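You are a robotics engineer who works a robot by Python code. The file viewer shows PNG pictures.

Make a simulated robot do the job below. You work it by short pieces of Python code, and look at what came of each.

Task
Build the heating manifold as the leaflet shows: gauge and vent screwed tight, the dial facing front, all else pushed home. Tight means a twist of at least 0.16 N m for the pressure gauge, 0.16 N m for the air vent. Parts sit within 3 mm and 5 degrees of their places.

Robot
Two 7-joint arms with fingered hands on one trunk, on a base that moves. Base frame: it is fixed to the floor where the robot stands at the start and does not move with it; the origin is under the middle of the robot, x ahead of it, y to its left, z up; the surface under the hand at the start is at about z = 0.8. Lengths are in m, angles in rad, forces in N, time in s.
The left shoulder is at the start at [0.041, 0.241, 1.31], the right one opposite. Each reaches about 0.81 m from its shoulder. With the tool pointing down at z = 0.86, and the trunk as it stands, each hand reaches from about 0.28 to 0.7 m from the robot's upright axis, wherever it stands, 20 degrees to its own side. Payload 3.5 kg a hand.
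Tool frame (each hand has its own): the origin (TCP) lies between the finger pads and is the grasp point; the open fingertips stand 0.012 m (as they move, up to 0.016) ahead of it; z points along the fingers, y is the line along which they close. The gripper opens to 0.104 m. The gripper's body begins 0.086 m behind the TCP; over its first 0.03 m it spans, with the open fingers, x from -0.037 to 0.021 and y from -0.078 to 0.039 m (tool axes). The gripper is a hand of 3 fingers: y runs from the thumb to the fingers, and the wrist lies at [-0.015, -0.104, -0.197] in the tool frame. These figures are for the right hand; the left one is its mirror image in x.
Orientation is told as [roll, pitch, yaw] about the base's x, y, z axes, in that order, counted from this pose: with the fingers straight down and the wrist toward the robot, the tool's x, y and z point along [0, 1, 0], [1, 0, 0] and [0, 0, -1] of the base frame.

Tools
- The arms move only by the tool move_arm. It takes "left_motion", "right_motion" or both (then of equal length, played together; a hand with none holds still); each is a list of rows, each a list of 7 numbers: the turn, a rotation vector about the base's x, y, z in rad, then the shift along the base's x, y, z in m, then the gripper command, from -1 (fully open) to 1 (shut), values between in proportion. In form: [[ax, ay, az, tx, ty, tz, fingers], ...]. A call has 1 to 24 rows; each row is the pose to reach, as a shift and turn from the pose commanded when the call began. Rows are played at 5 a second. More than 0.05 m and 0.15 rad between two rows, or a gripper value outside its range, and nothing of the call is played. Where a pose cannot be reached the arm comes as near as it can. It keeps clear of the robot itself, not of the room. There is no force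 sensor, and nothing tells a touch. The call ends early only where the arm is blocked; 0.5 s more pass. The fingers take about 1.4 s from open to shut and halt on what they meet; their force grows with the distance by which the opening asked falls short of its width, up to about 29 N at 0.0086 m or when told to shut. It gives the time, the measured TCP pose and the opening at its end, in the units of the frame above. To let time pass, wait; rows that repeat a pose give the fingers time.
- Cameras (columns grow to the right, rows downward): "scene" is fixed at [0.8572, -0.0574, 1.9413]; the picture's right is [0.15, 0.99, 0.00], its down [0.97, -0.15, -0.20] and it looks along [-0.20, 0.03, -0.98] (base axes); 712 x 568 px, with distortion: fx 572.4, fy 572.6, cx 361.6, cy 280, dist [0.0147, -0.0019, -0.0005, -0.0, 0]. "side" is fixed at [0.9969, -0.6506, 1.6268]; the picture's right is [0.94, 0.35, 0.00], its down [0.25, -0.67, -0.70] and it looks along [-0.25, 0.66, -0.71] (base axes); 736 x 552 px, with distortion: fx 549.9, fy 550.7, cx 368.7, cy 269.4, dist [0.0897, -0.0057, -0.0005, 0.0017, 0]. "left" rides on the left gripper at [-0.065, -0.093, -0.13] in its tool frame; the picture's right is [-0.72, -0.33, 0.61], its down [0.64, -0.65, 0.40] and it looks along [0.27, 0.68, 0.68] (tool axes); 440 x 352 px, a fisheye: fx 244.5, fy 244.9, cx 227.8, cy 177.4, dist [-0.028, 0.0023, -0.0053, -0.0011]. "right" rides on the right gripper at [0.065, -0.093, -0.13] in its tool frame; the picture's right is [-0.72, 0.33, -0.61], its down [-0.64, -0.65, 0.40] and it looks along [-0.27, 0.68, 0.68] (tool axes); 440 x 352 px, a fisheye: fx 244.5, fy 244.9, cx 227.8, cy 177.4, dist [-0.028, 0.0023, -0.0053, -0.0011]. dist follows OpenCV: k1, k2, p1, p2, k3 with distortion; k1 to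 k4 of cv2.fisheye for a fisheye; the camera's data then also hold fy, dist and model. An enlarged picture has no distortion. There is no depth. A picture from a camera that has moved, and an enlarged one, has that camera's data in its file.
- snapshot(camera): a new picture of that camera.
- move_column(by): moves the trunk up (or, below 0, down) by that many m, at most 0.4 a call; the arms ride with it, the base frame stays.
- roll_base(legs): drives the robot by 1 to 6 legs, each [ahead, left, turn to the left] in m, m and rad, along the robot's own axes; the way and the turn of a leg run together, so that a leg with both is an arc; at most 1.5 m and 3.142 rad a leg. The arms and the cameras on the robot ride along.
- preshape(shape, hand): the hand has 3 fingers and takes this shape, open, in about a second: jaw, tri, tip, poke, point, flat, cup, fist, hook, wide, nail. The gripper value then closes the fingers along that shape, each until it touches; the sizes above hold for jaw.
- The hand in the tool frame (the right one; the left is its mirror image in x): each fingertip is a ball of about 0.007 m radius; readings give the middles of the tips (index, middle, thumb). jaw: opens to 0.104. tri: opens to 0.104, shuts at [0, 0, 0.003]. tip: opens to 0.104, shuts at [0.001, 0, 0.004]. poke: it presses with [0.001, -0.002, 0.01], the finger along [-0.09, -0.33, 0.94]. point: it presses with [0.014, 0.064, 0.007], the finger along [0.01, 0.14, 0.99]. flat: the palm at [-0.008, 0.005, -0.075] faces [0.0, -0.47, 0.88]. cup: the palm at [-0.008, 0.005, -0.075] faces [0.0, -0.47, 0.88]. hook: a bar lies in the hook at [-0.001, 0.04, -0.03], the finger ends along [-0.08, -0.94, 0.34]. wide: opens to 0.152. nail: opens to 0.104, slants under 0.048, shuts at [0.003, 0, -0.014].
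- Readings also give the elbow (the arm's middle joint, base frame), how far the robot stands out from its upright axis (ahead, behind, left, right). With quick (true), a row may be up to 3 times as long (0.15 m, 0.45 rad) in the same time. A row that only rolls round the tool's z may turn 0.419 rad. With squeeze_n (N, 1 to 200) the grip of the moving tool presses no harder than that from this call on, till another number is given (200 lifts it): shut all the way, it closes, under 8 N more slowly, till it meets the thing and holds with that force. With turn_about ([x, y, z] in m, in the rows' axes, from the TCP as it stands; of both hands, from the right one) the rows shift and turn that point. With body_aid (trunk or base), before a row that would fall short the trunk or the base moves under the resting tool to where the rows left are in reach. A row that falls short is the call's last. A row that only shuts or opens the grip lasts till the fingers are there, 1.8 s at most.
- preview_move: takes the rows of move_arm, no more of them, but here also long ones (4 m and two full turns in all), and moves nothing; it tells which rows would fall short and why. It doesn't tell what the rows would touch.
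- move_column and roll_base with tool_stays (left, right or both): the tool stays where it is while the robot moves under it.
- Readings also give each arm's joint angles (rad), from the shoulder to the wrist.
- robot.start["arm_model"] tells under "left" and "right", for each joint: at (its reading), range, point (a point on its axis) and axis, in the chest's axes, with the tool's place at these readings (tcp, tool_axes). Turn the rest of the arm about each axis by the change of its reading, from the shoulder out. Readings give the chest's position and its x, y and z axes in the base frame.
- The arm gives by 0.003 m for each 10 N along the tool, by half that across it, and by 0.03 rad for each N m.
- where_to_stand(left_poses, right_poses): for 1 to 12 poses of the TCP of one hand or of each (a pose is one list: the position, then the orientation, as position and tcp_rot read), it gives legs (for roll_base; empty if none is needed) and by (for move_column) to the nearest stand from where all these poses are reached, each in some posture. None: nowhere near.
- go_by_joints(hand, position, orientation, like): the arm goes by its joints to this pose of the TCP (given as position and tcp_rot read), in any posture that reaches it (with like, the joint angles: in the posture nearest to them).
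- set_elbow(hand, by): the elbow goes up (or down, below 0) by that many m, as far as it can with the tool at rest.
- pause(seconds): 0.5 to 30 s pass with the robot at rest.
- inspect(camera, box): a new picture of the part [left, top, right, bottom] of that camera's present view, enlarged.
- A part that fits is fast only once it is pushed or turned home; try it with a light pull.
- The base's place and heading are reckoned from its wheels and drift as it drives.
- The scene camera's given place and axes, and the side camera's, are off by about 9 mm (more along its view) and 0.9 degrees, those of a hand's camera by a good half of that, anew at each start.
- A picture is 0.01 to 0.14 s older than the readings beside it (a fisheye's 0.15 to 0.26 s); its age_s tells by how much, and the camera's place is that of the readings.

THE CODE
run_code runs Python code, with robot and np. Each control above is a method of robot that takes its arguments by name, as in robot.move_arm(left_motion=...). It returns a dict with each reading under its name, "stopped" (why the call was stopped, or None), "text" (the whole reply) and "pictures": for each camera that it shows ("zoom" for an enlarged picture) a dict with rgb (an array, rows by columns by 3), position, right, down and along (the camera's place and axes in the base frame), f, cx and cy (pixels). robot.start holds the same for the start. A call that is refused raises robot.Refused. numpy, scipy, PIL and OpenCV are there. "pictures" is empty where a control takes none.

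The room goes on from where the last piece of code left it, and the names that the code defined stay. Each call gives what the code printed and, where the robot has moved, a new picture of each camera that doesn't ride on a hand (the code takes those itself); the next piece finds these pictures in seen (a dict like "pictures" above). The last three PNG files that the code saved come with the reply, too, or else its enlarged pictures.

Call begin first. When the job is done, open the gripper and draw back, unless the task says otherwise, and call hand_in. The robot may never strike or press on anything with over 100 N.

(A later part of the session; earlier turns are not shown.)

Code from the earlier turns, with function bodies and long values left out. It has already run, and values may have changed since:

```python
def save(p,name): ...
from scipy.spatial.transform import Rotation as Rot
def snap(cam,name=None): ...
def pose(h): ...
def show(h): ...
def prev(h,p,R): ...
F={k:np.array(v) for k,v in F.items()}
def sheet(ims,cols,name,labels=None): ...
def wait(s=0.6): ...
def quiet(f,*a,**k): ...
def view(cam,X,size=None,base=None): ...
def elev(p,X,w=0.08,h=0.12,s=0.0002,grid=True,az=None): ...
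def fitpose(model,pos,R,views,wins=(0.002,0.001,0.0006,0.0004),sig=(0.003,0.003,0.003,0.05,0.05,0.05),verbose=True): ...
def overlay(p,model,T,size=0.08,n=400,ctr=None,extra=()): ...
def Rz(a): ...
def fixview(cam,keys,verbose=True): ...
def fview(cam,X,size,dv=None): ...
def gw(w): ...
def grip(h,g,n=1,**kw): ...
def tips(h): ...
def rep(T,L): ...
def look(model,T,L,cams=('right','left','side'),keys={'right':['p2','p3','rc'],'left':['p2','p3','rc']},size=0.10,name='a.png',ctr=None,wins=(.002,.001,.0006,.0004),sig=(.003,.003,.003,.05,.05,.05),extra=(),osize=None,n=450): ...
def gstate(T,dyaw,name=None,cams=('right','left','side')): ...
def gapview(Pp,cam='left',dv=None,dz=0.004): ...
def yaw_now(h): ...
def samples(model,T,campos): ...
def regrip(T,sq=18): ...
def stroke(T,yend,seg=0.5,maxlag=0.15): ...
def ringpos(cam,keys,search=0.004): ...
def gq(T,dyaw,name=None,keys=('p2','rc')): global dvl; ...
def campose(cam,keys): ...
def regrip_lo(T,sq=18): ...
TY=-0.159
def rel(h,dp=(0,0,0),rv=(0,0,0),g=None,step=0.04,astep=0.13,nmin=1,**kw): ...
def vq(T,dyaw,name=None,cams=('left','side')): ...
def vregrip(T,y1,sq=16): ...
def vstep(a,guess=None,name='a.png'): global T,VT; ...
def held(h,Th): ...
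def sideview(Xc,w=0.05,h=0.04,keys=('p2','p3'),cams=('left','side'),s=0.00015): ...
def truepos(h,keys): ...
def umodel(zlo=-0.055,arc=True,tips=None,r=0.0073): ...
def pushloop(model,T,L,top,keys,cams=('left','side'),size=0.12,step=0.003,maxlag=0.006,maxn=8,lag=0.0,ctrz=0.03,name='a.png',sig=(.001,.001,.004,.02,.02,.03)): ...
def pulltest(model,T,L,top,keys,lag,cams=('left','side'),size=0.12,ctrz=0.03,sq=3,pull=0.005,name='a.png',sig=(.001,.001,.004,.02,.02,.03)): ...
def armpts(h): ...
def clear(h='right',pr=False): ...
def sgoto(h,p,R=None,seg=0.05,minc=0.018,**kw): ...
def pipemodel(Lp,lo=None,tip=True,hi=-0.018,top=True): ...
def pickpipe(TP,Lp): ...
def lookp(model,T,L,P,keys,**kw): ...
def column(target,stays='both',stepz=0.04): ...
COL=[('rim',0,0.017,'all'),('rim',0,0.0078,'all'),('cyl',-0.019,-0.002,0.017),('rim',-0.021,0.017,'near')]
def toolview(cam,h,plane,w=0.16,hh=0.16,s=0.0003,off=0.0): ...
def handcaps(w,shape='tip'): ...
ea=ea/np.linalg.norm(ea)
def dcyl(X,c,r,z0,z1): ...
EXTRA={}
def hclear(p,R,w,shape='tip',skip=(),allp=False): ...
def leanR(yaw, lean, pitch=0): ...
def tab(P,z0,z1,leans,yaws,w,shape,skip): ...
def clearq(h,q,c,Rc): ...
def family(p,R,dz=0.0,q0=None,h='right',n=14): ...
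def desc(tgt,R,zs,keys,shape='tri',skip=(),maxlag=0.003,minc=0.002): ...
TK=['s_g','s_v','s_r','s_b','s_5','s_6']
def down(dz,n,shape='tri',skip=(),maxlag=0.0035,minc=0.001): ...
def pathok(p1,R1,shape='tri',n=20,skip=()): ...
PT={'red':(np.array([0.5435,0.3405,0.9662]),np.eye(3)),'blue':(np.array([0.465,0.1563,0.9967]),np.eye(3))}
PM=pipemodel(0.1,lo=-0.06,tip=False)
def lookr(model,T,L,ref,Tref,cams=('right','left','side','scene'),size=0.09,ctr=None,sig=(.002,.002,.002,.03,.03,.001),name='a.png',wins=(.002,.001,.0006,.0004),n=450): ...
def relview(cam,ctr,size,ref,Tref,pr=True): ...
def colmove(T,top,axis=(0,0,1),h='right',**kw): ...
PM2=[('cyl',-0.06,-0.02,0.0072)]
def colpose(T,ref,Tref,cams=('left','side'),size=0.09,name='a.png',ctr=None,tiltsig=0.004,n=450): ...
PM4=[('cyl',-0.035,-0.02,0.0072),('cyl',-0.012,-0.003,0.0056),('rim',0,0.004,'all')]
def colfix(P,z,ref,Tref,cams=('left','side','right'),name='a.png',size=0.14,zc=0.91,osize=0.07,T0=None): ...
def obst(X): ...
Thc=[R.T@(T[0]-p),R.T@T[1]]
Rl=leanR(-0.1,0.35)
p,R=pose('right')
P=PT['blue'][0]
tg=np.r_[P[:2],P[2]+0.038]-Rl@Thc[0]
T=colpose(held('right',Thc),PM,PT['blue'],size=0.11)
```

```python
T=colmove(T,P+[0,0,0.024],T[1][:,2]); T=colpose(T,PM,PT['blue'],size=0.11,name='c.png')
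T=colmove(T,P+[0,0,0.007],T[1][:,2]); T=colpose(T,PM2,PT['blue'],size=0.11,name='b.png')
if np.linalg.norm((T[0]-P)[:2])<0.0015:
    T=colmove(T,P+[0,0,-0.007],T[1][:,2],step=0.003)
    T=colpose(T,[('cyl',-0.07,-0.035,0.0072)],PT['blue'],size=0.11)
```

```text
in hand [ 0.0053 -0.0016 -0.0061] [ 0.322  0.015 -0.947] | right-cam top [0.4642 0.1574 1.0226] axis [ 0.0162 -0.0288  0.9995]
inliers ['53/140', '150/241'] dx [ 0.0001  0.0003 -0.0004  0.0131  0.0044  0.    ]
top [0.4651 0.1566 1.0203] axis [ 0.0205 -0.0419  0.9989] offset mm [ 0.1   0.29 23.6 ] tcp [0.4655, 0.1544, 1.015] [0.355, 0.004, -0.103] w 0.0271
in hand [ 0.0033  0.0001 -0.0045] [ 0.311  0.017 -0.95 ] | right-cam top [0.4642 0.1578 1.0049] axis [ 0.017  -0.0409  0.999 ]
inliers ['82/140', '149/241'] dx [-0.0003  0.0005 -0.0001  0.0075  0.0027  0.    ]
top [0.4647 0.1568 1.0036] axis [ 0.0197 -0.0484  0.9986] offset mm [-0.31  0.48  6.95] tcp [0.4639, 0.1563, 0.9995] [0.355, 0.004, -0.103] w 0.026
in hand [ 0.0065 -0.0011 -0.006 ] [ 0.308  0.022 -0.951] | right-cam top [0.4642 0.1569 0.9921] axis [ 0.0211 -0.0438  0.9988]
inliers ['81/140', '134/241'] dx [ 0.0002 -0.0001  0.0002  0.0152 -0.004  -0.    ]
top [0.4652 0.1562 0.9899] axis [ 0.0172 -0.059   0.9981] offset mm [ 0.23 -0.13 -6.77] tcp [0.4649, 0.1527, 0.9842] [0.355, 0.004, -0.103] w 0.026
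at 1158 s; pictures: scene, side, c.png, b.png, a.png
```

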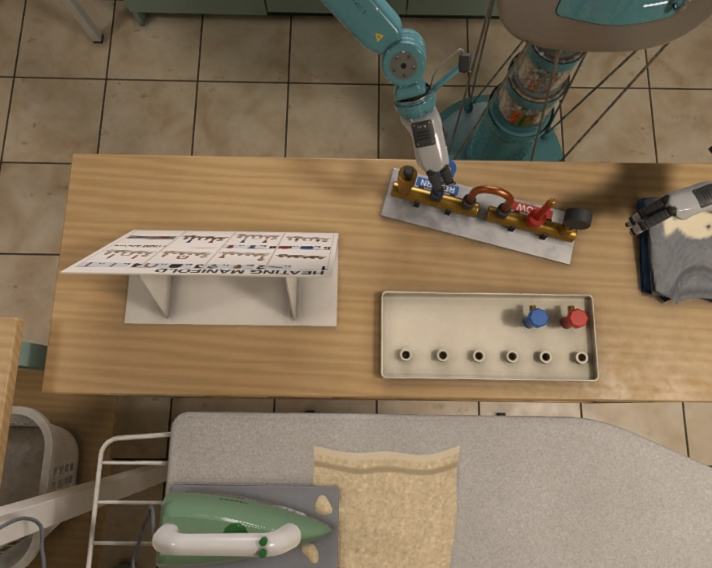

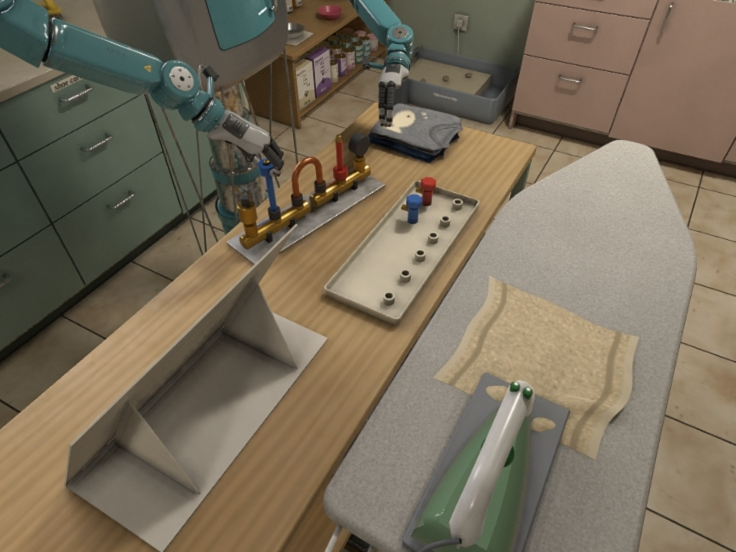

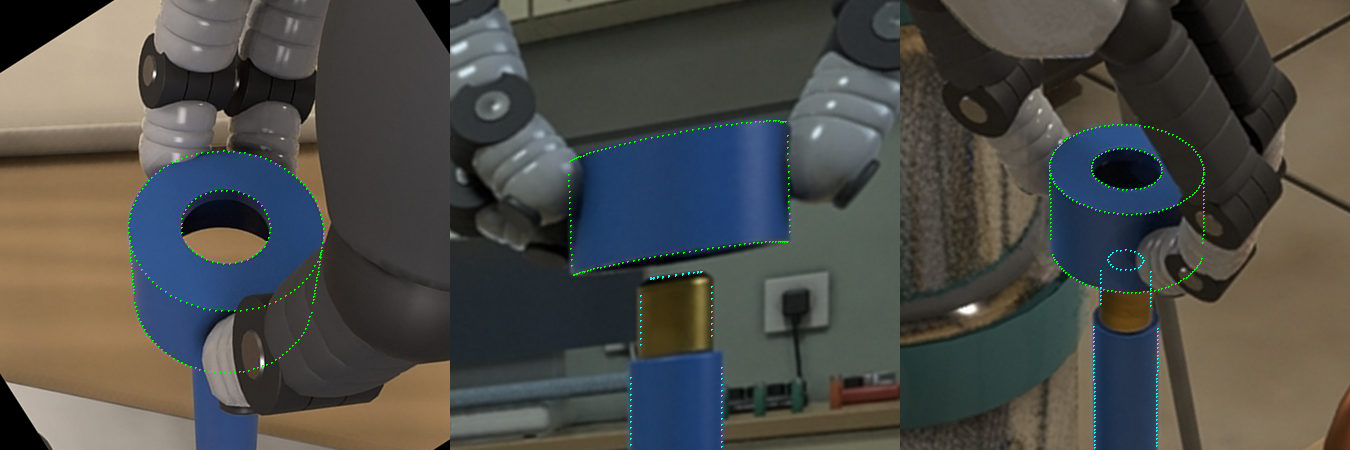

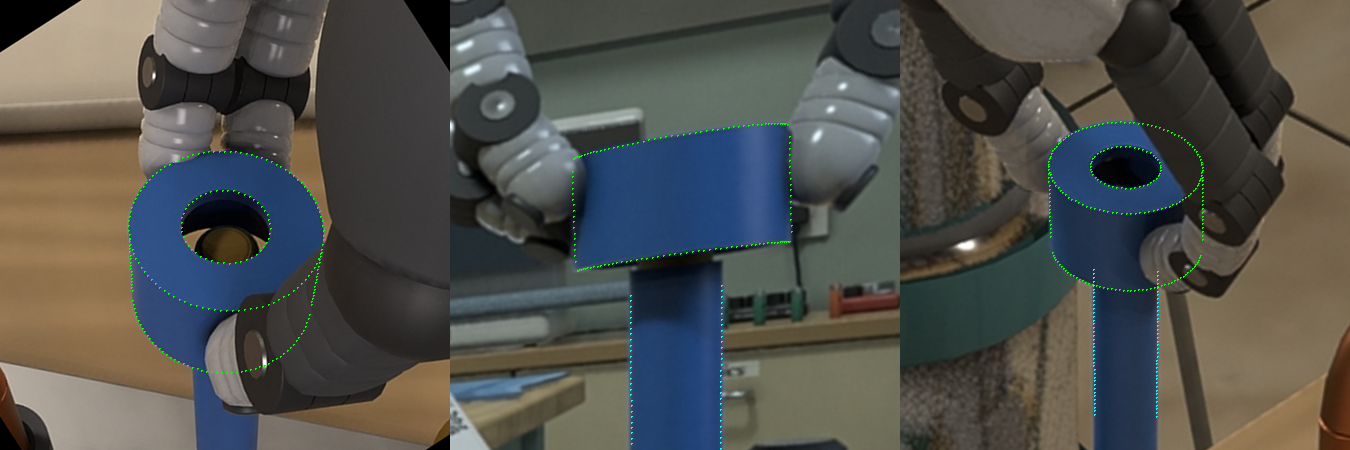

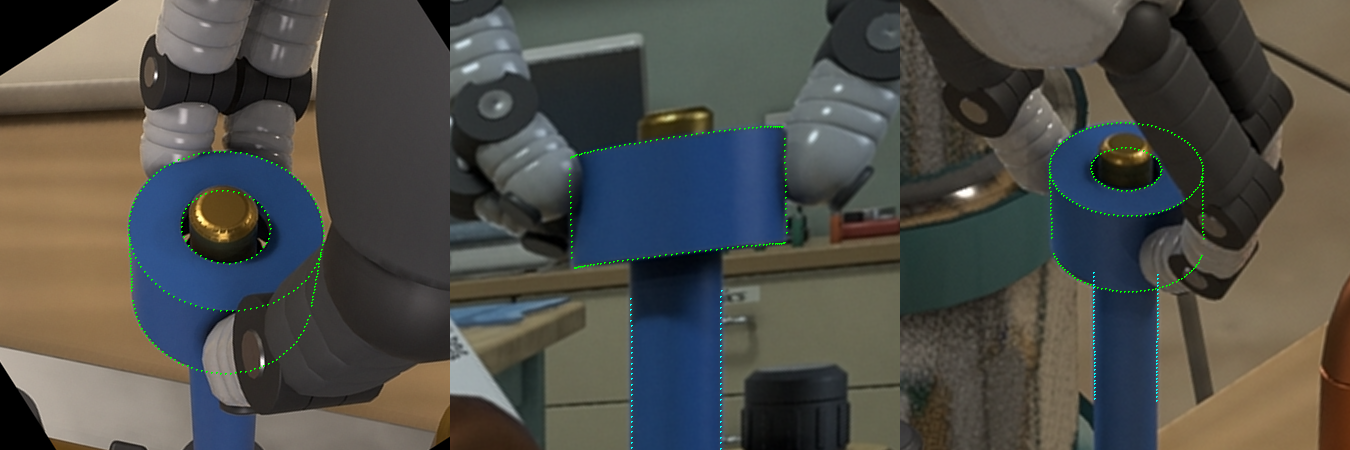

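```python
PM3=[('cyl',-0.085,-0.05,0.0072),('cyl',-0.008,-0.003,0.0056),('rim',0,0.004,'all')]
T=colmove(T,P+[0,0,-0.0115],T[1][:,2],step=0.002); T=colpose(T,PM3,PT['blue'],size=0.11,name='c.png')
T=colmove(T,P+[0,0,-0.0155],T[1][:,2],step=0.002); T=colpose(T,PM3,PT['blue'],size=0.11,name='c.png')
if T[0][2]<P[2]-0.0143:
    T=colmove(T,P+[0,0,-0.022],T[1][:,2],step=0.002); T=colpose(T,PM3,PT['blue'],size=0.11,name='b.png')
    if T[0][2]<P[2]-0.020:
        for z in [0.955,0.938]:
            T=colmove(T,np.r_[P[:2],z],T[1][:,2],step=0.004)
            p,R=pose('right'); print(hclear(p,R,0.028,'tri',allp=True))
            T=colpose(T,PM4,PT['blue'],size=0.14,ctr=np.r_[P[:2],0.95])
```

```text
in hand [ 0.0045 -0.0019 -0.0049] [ 0.309  0.02  -0.951] | right-cam top [0.4641 0.1561 0.9861] axis [ 0.0198 -0.0426  0.9989]
inliers ['93/140', '127/241'] dx [ 0.0004 -0.0005 -0.0001  0.025  -0.0024 -0.    ]
top [0.4654 0.1558 0.9851] axis [ 0.0174 -0.0676  0.9976] offset mm [  0.41  -0.5  -11.65] tcp [0.4657, 0.1534, 0.98] [0.355, 0.004, -0.103] w 0.026
in hand [ 0.0037 -0.001  -0.0059] [ 0.299  0.027 -0.954] | right-cam top [0.464  0.1567 0.983 ] axis [ 0.0258 -0.0542  0.9982]
inliers ['98/140', '107/241'] dx [-0.0002  0.      0.0005  0.0148  0.0065  0.    ]
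top [0.4648 0.1563 0.9817] axis [ 0.0323 -0.069   0.9971] offset mm [ -0.17   0.03 -14.98] tcp [0.4648, 0.1552, 0.9762] [0.355, 0.004, -0.103] w 0.026
in hand [ 0.0034 -0.0011 -0.0038] [ 0.297  0.024 -0.954] | right-cam top [0.4636 0.1569 0.9751] axis [ 0.0218 -0.0536  0.9983]
inliers ['91/140', '111/241'] dx [0.0001 0.0001 0.0004 0.0133 0.0065 0.    ]
top [0.4651 0.1564 0.9751] axis [ 0.0283 -0.0669  0.9974] offset mm [  0.15   0.08 -21.61] tcp [0.4645, 0.1549, 0.9704] [0.353, 0.003, -0.102] w 0.0262
[(0.0073, 'thumb0', 'blue'), (0.0409, 'thumb0', 'vent'), (0.047, 'index0', 'U'), (0.0832, 'mid0', 'body')]
in hand [ 0.0042 -0.0007 -0.0046] [ 0.291  0.025 -0.956] | right-cam top [0.464  0.1571 0.9541] axis [ 0.0216 -0.0604  0.9979]
inliers ['97/140', '116/241'] dx [ 0.0001  0.0002 -0.0005  0.0119  0.0039  0.    ]
top [0.4651 0.1565 0.9545] axis [ 0.0255 -0.0722  0.9971] offset mm [  0.13   0.18 -42.24] tcp [0.4644, 0.1547, 0.9483] [0.353, 0.003, -0.102] w 0.0262
[(0.0067, 'thumb0', 'blue'), (0.035, 'thumb0', 'vent'), (0.0419, 'index0', 'U'), (0.068, 'mid0', 'body')]
in hand [ 0.0045 -0.001  -0.0064] [ 0.291  0.027 -0.956] | right-cam top [0.4643 0.1571 0.9402] axis [ 0.025  -0.0619  0.9978]
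inliers ['69/140', '116/241'] dx [ 0.0001 -0.0002 -0.0001  0.0157  0.0012  0.    ]
top [0.4651 0.1561 0.9379] axis [ 0.0262 -0.0776  0.9966] offset mm [  0.09  -0.18 -58.82] tcp [0.4651, 0.155, 0.9326] [0.354, 0.004, -0.103] w 0.0258
at 1166 s; pictures: scene, side, c.png, b.png, a.png
```

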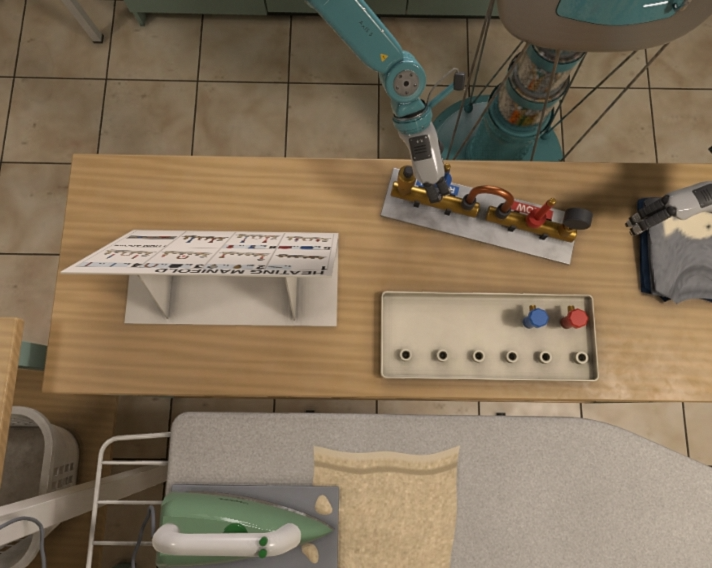

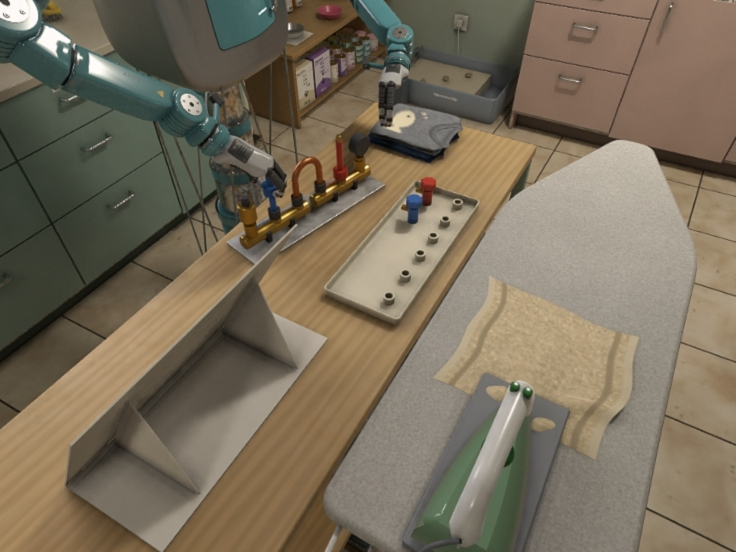

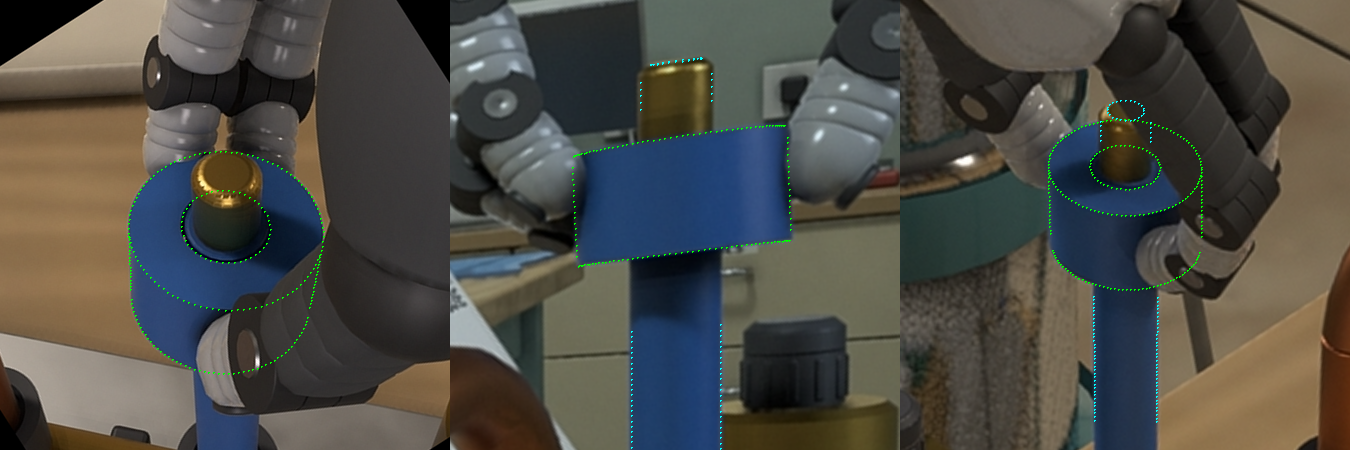

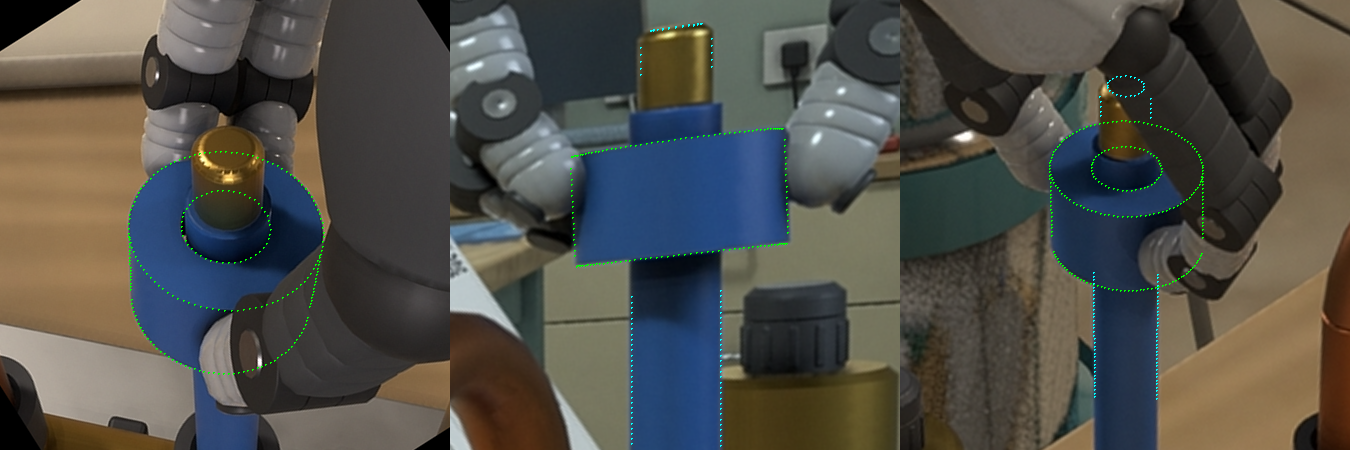

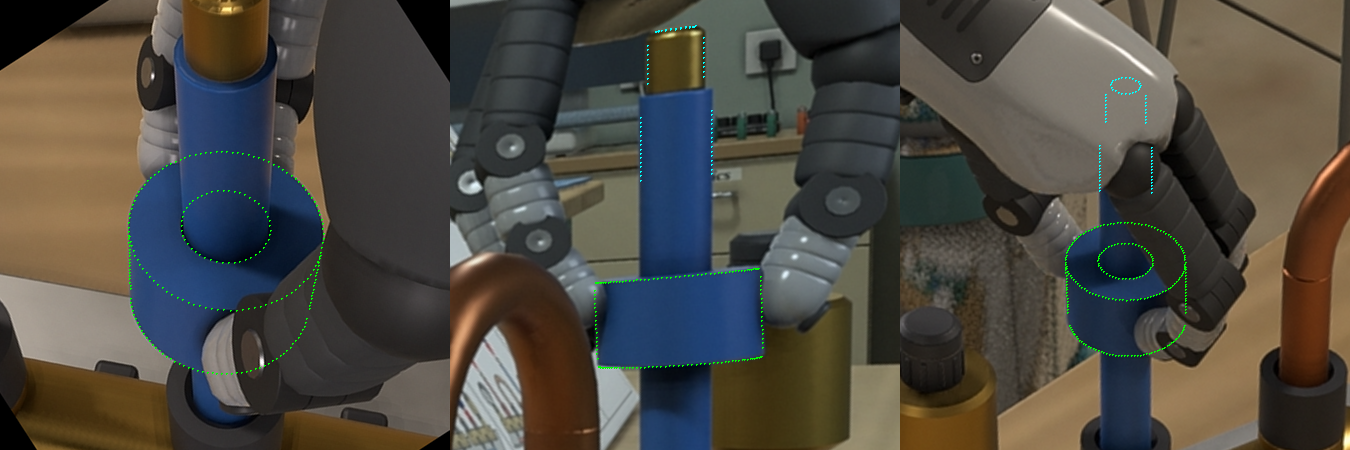

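```python
ok=True
for z in [0.927,0.917,0.907,0.8975]:
    T=colmove(T,np.r_[P[:2],z],T[1][:,2],step=0.004)
    p,R=pose('right'); print(hclear(p,R,0.028,'tri',allp=True))
    T=colpose(T,PM4,PT['blue'],size=0.15,ctr=np.r_[P[:2],0.935],name='b.png')
    if T[0][2]>z+0.002: ok=False; break
if ok:
    grip('right',gw(0.036),3); wait(0.8); tips('right')
    T=colfix(P,0.878,PM4,PT['blue'],size=0.15,zc=0.935)
snap('right','right.png')
```

```text
[(0.0076, 'mid0', 'blue'), (0.0316, 'thumb0', 'vent'), (0.0402, 'index0', 'U'), (0.0579, 'mid0', 'body')]
in hand [ 0.0026 -0.     -0.0058] [ 0.292  0.026 -0.956] | right-cam top [0.464  0.1555 0.9287] axis [ 0.0239 -0.0606  0.9979]
inliers ['69/140', '110/241'] dx [-0.0003  0.0001  0.      0.0116 -0.0003 -0.    ]
top [0.4647 0.1564 0.927 ] axis [ 0.0236 -0.0722  0.9971] offset mm [ -0.32   0.15 -69.69] tcp [0.4639, 0.1551, 0.9224] [0.354, 0.004, -0.103] w 0.0258
[(0.006, 'palm0', 'blue'), (0.0282, 'thumb1', 'vent'), (0.0392, 'index0', 'U'), (0.048, 'mid0', 'body')]
in hand [ 0.0038 -0.0013 -0.0063] [ 0.287  0.028 -0.958] | right-cam top [0.4638 0.1569 0.9191] axis [ 0.025  -0.0658  0.9975]
inliers ['70/140', '119/241'] dx [-0.0003  0.0003 -0.0005  0.0152  0.0004  0.    ]
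top [0.4647 0.1566 0.9165] axis [ 0.0254 -0.0809  0.9964] offset mm [ -0.33   0.3  -80.2 ] tcp [0.4649, 0.1554, 0.9118] [0.354, 0.004, -0.103] w 0.0258
[(0.0042, 'palm0', 'blue'), (0.0248, 'thumb2', 'vent'), (0.0383, 'mid0', 'body'), (0.0388, 'index0', 'U')]
in hand [ 0.0039  0.0013 -0.0076] [ 0.286  0.026 -0.958] | right-cam top [0.4666 0.1566 0.9097] axis [ 0.0231 -0.0664  0.9975]
inliers ['98/241', '112/241'] dx [ 0.0009 -0.0005  0.0004  0.0013  0.0006  0.    ]
top [0.4659 0.1558 0.9074] axis [ 0.0237 -0.0676  0.9974] offset mm [  0.9   -0.53 -89.26] tcp [0.4652, 0.1557, 0.9013] [0.354, 0.004, -0.103] w 0.0258
[(0.0056, 'palm0', 'blue'), (0.0201, 'thumb2', 'vent'), (0.0286, 'mid0', 'body'), (0.038, 'index0', 'U')]
in hand [ 0.0046  0.0012 -0.0057] [ 0.282  0.032 -0.959] | right-cam top [0.4642 0.1567 0.8984] axis [ 0.0291 -0.0717  0.997 ]
inliers ['105/241', '114/241'] dx [-0.0005 -0.0007  0.0002  0.0139 -0.0053 -0.    ]
top [0.4645 0.1556 0.8977] axis [ 0.0239 -0.0856  0.996 ] offset mm [ -0.5   -0.73 -99.01] tcp [0.4627, 0.1545, 0.8915] [0.354, 0.004, -0.103] w 0.0257
tips [[0.0094, 0.025, 0.0048], [-0.0098, 0.0256, 0.0047], [0.0003, -0.0253, 0.0033]] w 0.0352
inliers ['101/241', '130/241'] dx [ 0.0004 -0.0007 -0.0004  0.002  -0.005   0.    ]
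top [0.4654 0.1556 0.8776] axis [-0.005 -0.002  1.   ] tcp [0.4627, 0.1545, 0.8915] w 0.0352
at 1174 s; pictures: scene, side, b.png, a.png, right.png
```

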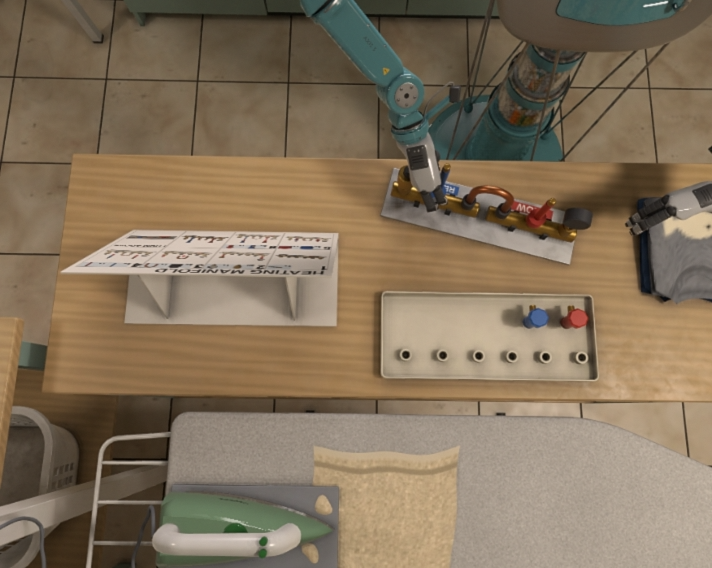

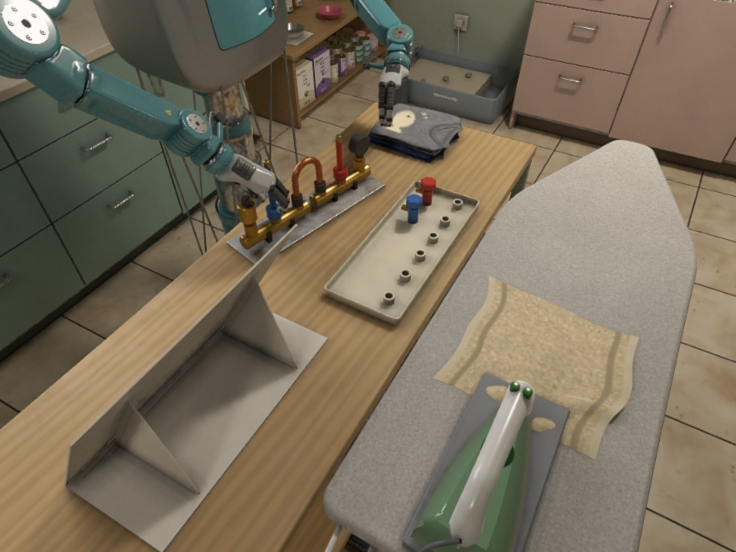

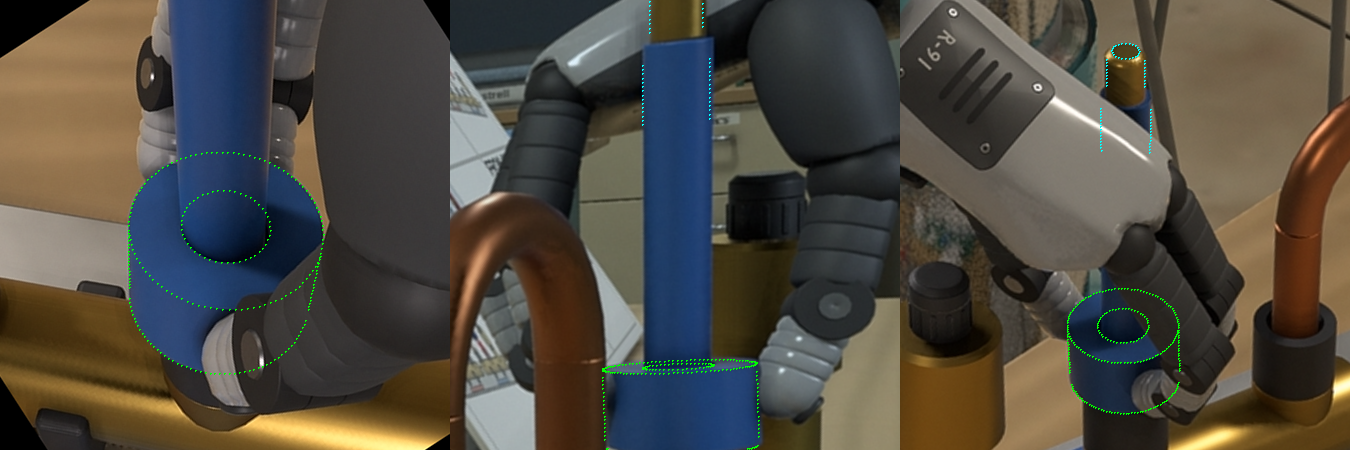

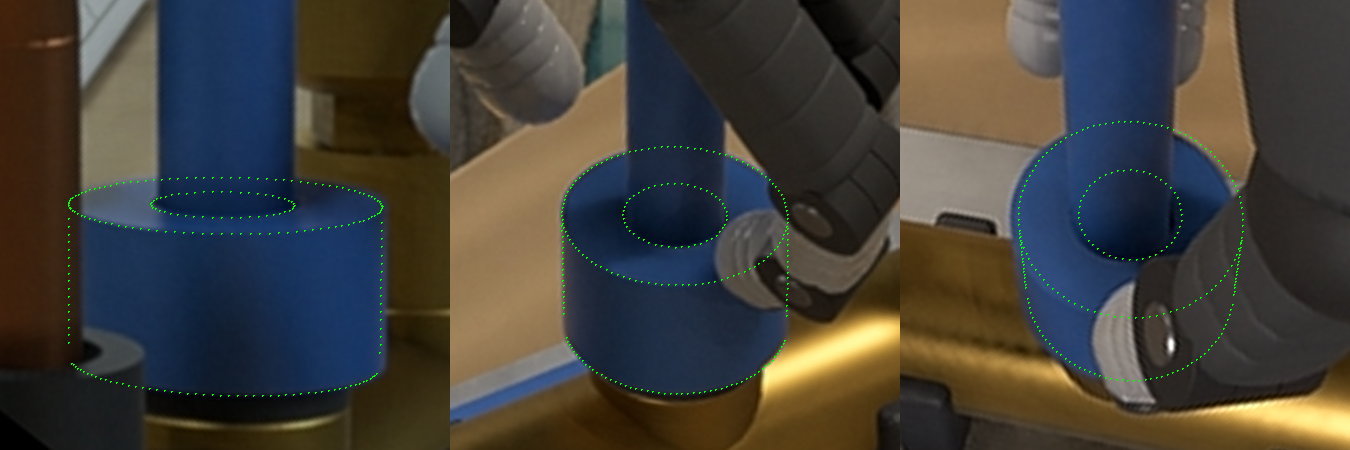

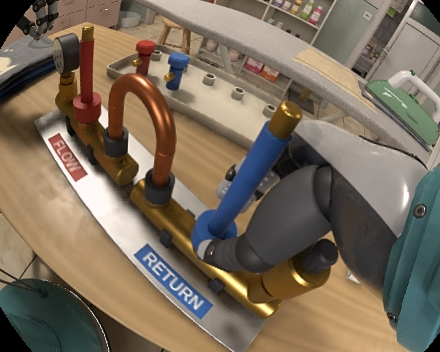

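```python
rel('right',[0.0004,0,0],step=0.002)
p0,_=pose('right'); p0=np.array([0.4648,0.1549,0.8918])
for i in range(4):
    rel('right',[0,0,-0.0044],step=0.003); p,R=pose('right'); e=p-(p0+[0,0,-0.0044*(i+1)]); print(np.round(p,4),np.round(e*1000,1),hclear(p,R,0.035,'tri',allp=True)[:2])
    if e[2]>0.003: raise RuntimeError('lag')
wait(0.5)
grip('right',1.0,2,squeeze_n=5); grip('right',1.0,2,squeeze_n=14); wait(0.5); tips('right')
kw=dict(size=0.15,zc=0.935)
T=colfix(P,0.877,PM4,PT['blue'],name='b.png',**kw)
for i in range(3):
    rel('right',[0,0,-0.002],step=0.001); wait(0.6); tips('right')
    T=colfix(P,T[0][2],PM4,PT['blue'],name='b.png',**kw)
save(view('side',np.r_[P[:2],0.93]-0.03*ea,size=0.2),'c.png')
rel('right',[0,0,0.0045],step=0.002); grip('right',1.0,2,squeeze_n=3); wait(0.5); tips('right')
T=colfix(P,0.877,PM4,PT['blue'],**kw)
rel('right',[0,0,0.007],step=0.001); wait(0.6); tips('right')
T=colfix(P,0.879,PM4,PT['blue'],**kw)
```

```text
[0.464  0.155  0.8873] [-0.8  0.1 -0.1] [(0.005, 'palm0', 'blue'), (0.0184, 'palm0', 'vent')]
[0.4641 0.1543 0.8842] [-0.7 -0.6  1.2] [(0.0057, 'palm0', 'blue'), (0.0156, 'palm0', 'vent')]
[0.4646 0.1549 0.8797] [-0.2  0.   1.1] [(0.0051, 'palm0', 'blue'), (0.0115, 'palm0', 'vent')]
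[0.4641 0.1549 0.8748] [-0.7  0.   0.6] [(0.0051, 'palm0', 'blue'), (0.0066, 'palm0', 'vent')]
tips [[0.0085, 0.0192, 0.0026], [-0.0092, 0.0203, 0.0035], [-0.0002, -0.0213, 0.0027]] w 0.0244
inliers ['112/241', '98/241'] dx [ 0.0008 -0.0006  0.0009 -0.0008  0.012  -0.    ]
top [0.4658 0.1557 0.8779] axis [0.012  0.0008 0.9999] tcp [0.4649, 0.1557, 0.8748] w 0.0244
tips [[0.0103, 0.0187, 0.0044], [-0.0089, 0.0206, 0.0029], [-0.0002, -0.0213, 0.0027]] w 0.0244
inliers ['108/241', '101/241'] dx [ 0.0008 -0.0006  0.     -0.0002  0.0081 -0.    ]
top [0.4658 0.1557 0.8779] axis [0.0081 0.0002 1.    ] tcp [0.4646, 0.1558, 0.8744] w 0.0244
tips [[0.0105, 0.0186, 0.0048], [-0.0089, 0.0206, 0.0029], [-0.0002, -0.0213, 0.0027]] w 0.0244
inliers ['106/241', '114/241'] dx [ 0.0007 -0.0006 -0.     -0.0012  0.0112  0.    ]
top [0.4657 0.1557 0.8779] axis [0.0112 0.0012 0.9999] tcp [0.4648, 0.1548, 0.8733] w 0.0244
tips [[0.0096, 0.019, 0.0036], [-0.0089, 0.0206, 0.0029], [-0.0002, -0.0213, 0.0027]] w 0.0245
inliers ['103/241', '106/241'] dx [ 0.0006 -0.0006 -0.     -0.0035  0.0017 -0.    ]
top [0.4656 0.1557 0.8779] axis [0.0017 0.0035 1.    ] tcp [0.4647, 0.1557, 0.8732] w 0.0245
tips [[0.0083, 0.0191, 0.0041], [-0.0089, 0.0208, 0.0033], [0.0009, -0.0209, 0.0036]] w 0.0253
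inliers ['109/241', '116/241'] dx [ 0.0004 -0.0005  0.0009  0.001  -0.0038  0.    ]
top [0.4654 0.1558 0.8779] axis [-0.0038 -0.001   1.    ] tcp [0.4646, 0.1558, 0.8734] w 0.0253
tips [[0.0083, 0.0191, 0.0041], [-0.0089, 0.0208, 0.0033], [0.0009, -0.0209, 0.0036]] w 0.0249
inliers ['95/241', '110/241'] dx [ 0.0004 -0.0005 -0.0011 -0.0005 -0.0066  0.    ]
top [0.4654 0.1558 0.8779] axis [-0.0066  0.0005  1.    ] tcp [0.464, 0.1545, 0.8795] w 0.0249
at 1188 s; pictures: scene, side, b.png, c.png, a.png
```

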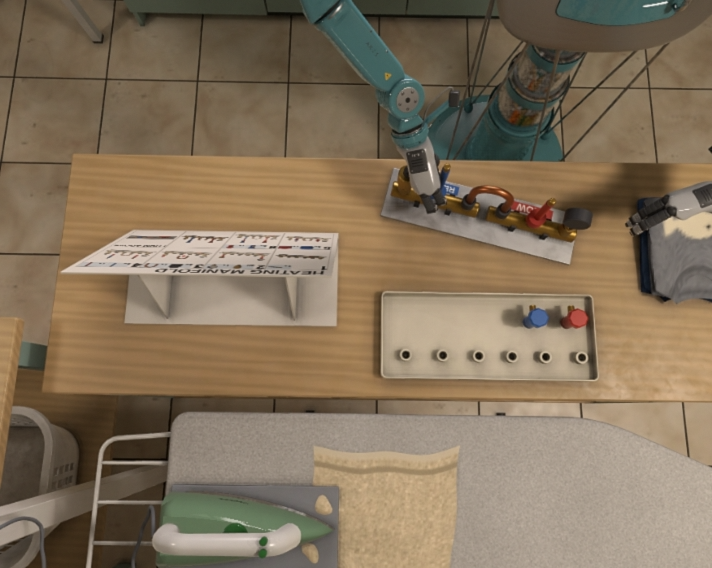

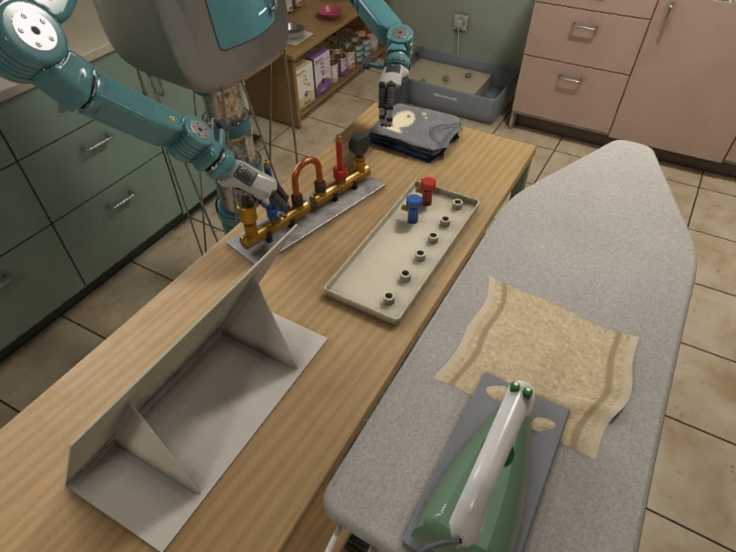

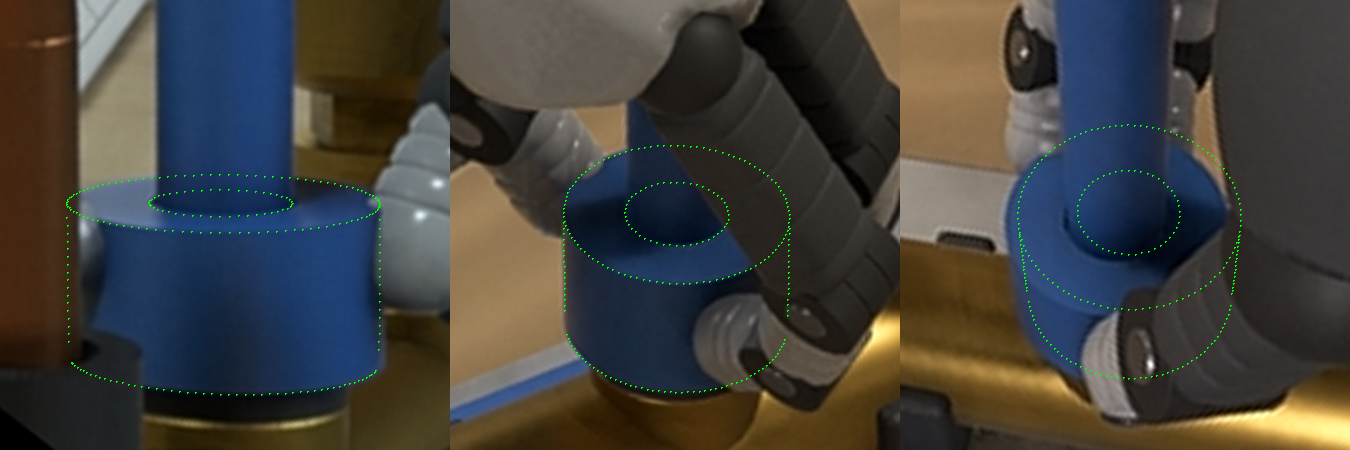

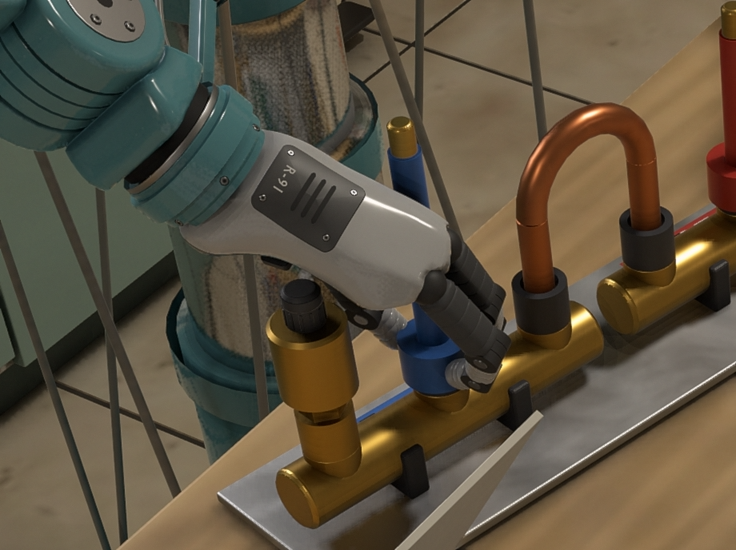

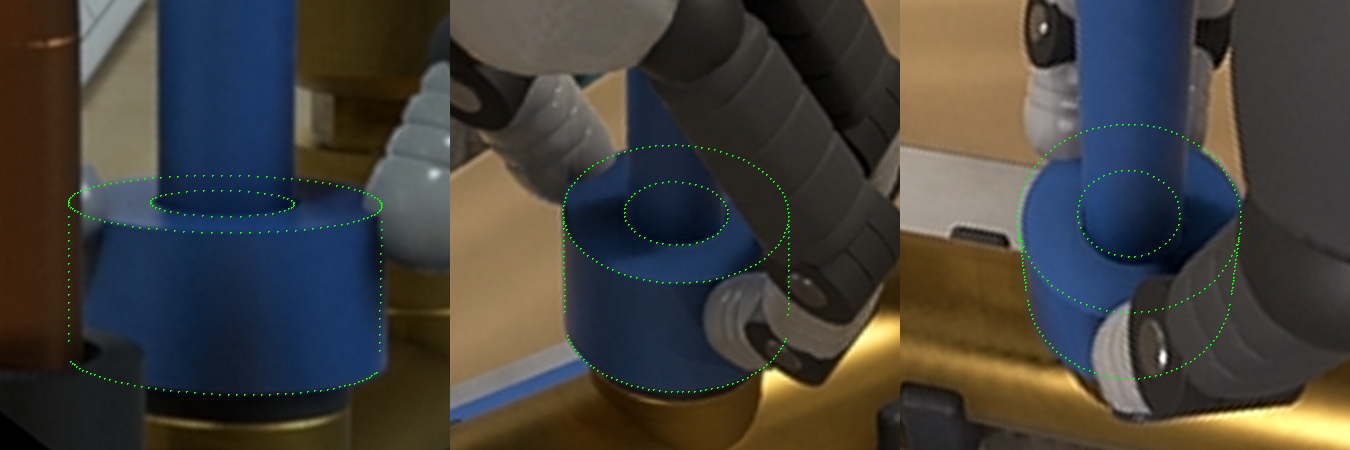

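```python
grip('right',gw(0.038),3); wait(0.6); tips('right')
p,R=pose('right'); print(pathok(np.r_[p[:2],1.04],R))
rel('right',[0,0,0.06],step=0.008); rel('right',[0,0,1.04-p[2]-0.06],step=0.012); wait(0.5); show('right')
T=colfix(P,0.877,PM4,PT['blue'],cams=('left','side','scene'),**kw)
EXTRA['bcol']=(F['p5'],0.017,0.855,0.878)
Rv=leanR(TY,0)
print(pathok([0.66,0.25,1.05],Rv)); sgoto('right',[0.66,0.25,1.05],Rv,seg=0.04)
column(1.27)
sgoto('right',[0.70,0.27,0.96],Rv,seg=0.04); wait(0.6); show('right'); clear('right',True)
ims=[]
for k in ['rv','bv']:
    X=F[k]+[0,0,-0.032]
    for c in ['side','right']:
        dv=fixview(c,TK) if c=='right' else None
        v=fview(c,X,0.10,dv); ims.append(elev(v,X,w=0.07,h=0.10,s=0.0002))
sheet(ims,4,'b.png'); snap('right','right.png')
```

```text
tips [[0.0083, 0.0257, 0.0038], [-0.0092, 0.0273, 0.0036], [0.0005, -0.027, 0.003]] w 0.0385
(0.0047, 'palm0', 'blue')
right t 1195.4 pos [0.4642, 0.1541, 1.0407] rot [0.355, 0.001, -0.104] w 0.0385 j [1.478, 1.492, -2.021, 2.323, 0.595, -0.564, 1.365] stop None
inliers ['100/241', '174/241', '159/241'] dx [ 0.0003 -0.0003  0.0009  0.0091 -0.0086  0.    ]
top [0.4653 0.156  0.8779] axis [-0.0086 -0.0091  0.9999] tcp [0.4642, 0.1541, 1.0407] w 0.0385
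(0.0346, 'thumb0', 'blue')
min clearance 0.110
chest [0.1851, 0.4673, 1.2727]
clearance 0.177 hand-U elbow [0.3949 0.0309 1.3136] wrist [0.5544 0.2518 1.2492]
min clearance 0.114
right t 1207.2 pos [0.6989, 0.2714, 0.9598] rot [-0.002, 0.005, -0.153] w 0.0386 j [1.651, 0.475, -1.943, 1.611, 0.86, -1.018, 1.457] stop None
clearance 0.114 hand-red elbow [0.427  0.0717 1.2593] wrist [0.5945 0.2716 1.1576]
right fix ['s_g', 's_r', 's_b', 's_5', 's_6'] [-0.3921 -0.0918  0.6337 -0.0553 -0.1401 -1.3453] res 0.0531549042326516
right fix ['s_g', 's_r', 's_b', 's_5', 's_6'] [-0.3905 -0.0698  0.6362 -0.085  -0.1356 -1.4066] res 0.05368516990771191
at 1207 s; pictures: scene, side, a.png, b.png, right.png
```

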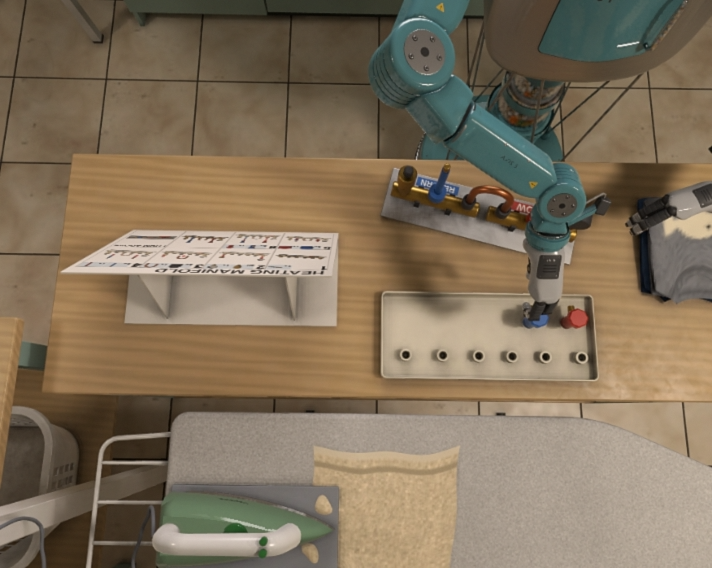

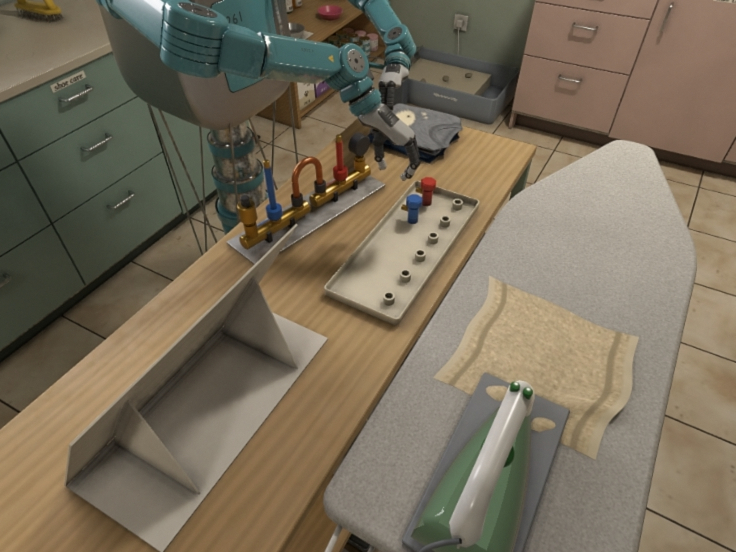

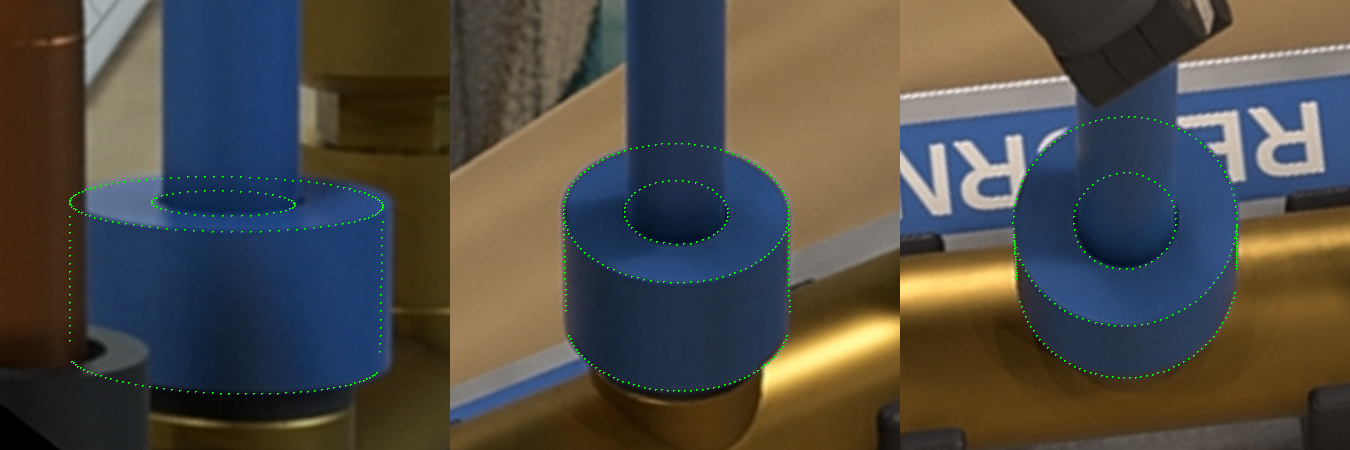

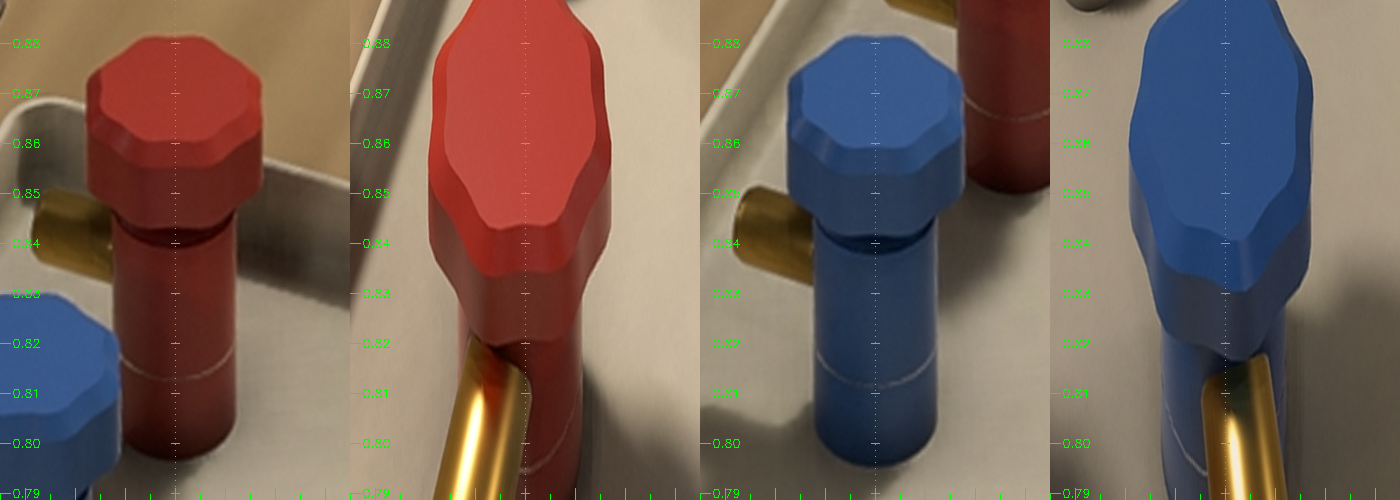

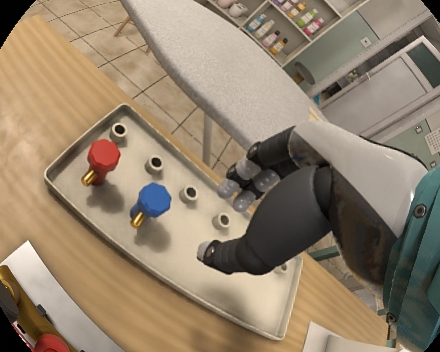

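```python
def valvemodel(rb=0.0123,zs=0.031,rs=0.0065,ls=0.031,ht=0.065,r0=0.0147,a=0.0006,head=True,spout=True,body=True,zb=0.036):
    m=[]
    if body: m+=[('cyl',0.002,zb,rb),('rim',0,rb,'near')]
    if spout: m+=[('gcyl',(-0.016,0,zs),(-ls+0.002,0,zs),rs)]
    if head:
        th=np.linspace(0,2*np.pi,33); r=r0+a*np.cos(8*th); pts=np.c_[r*np.cos(th),r*np.sin(th),np.full(33,ht)]
        m+=[('line',pts[i],pts[i+1]) for i in range(32)]
    return m
VT={}
ims=[]
for k in ['rv','bv']:
    X=np.r_[F[k][:2],0.8055]; c=X+[0,0,0.033]
    vs=[fview('right',c,0.10,quiet(fixview,'right',TK)),view('side',c,size=0.1),view('scene',c,size=0.1)]
    T=fitpose(valvemodel(),X,Rz(TY),vs,sig=(.002,.002,.001,.002,.002,.05)); rep(T,0.065); VT[k]=T
    ims+=[overlay(v,valvemodel(),T,size=0.085,n=450,ctr=c) for v in vs]
sheet(ims,3,'a.png')
```

```text
inliers ['100/224', '128/224', '102/224'] dx [-0.0005  0.0008 -0.0003 -0.0021 -0.005   0.0087]
org [0.7488 0.3785 0.8052] tip [0.7485 0.3786 0.8702] axis [-0.005  0.002  1.   ] yaw -0.1503
inliers ['96/224', '155/224', '60/224'] dx [-0.0001  0.0005 -0.0003  0.0029  0.0006  0.0156]
org [0.7377 0.3049 0.8052] tip [0.7378 0.3047 0.8702] axis [ 0.0006 -0.0029  1.    ] yaw -0.1434
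at 1207 s; pictures: a.png
```

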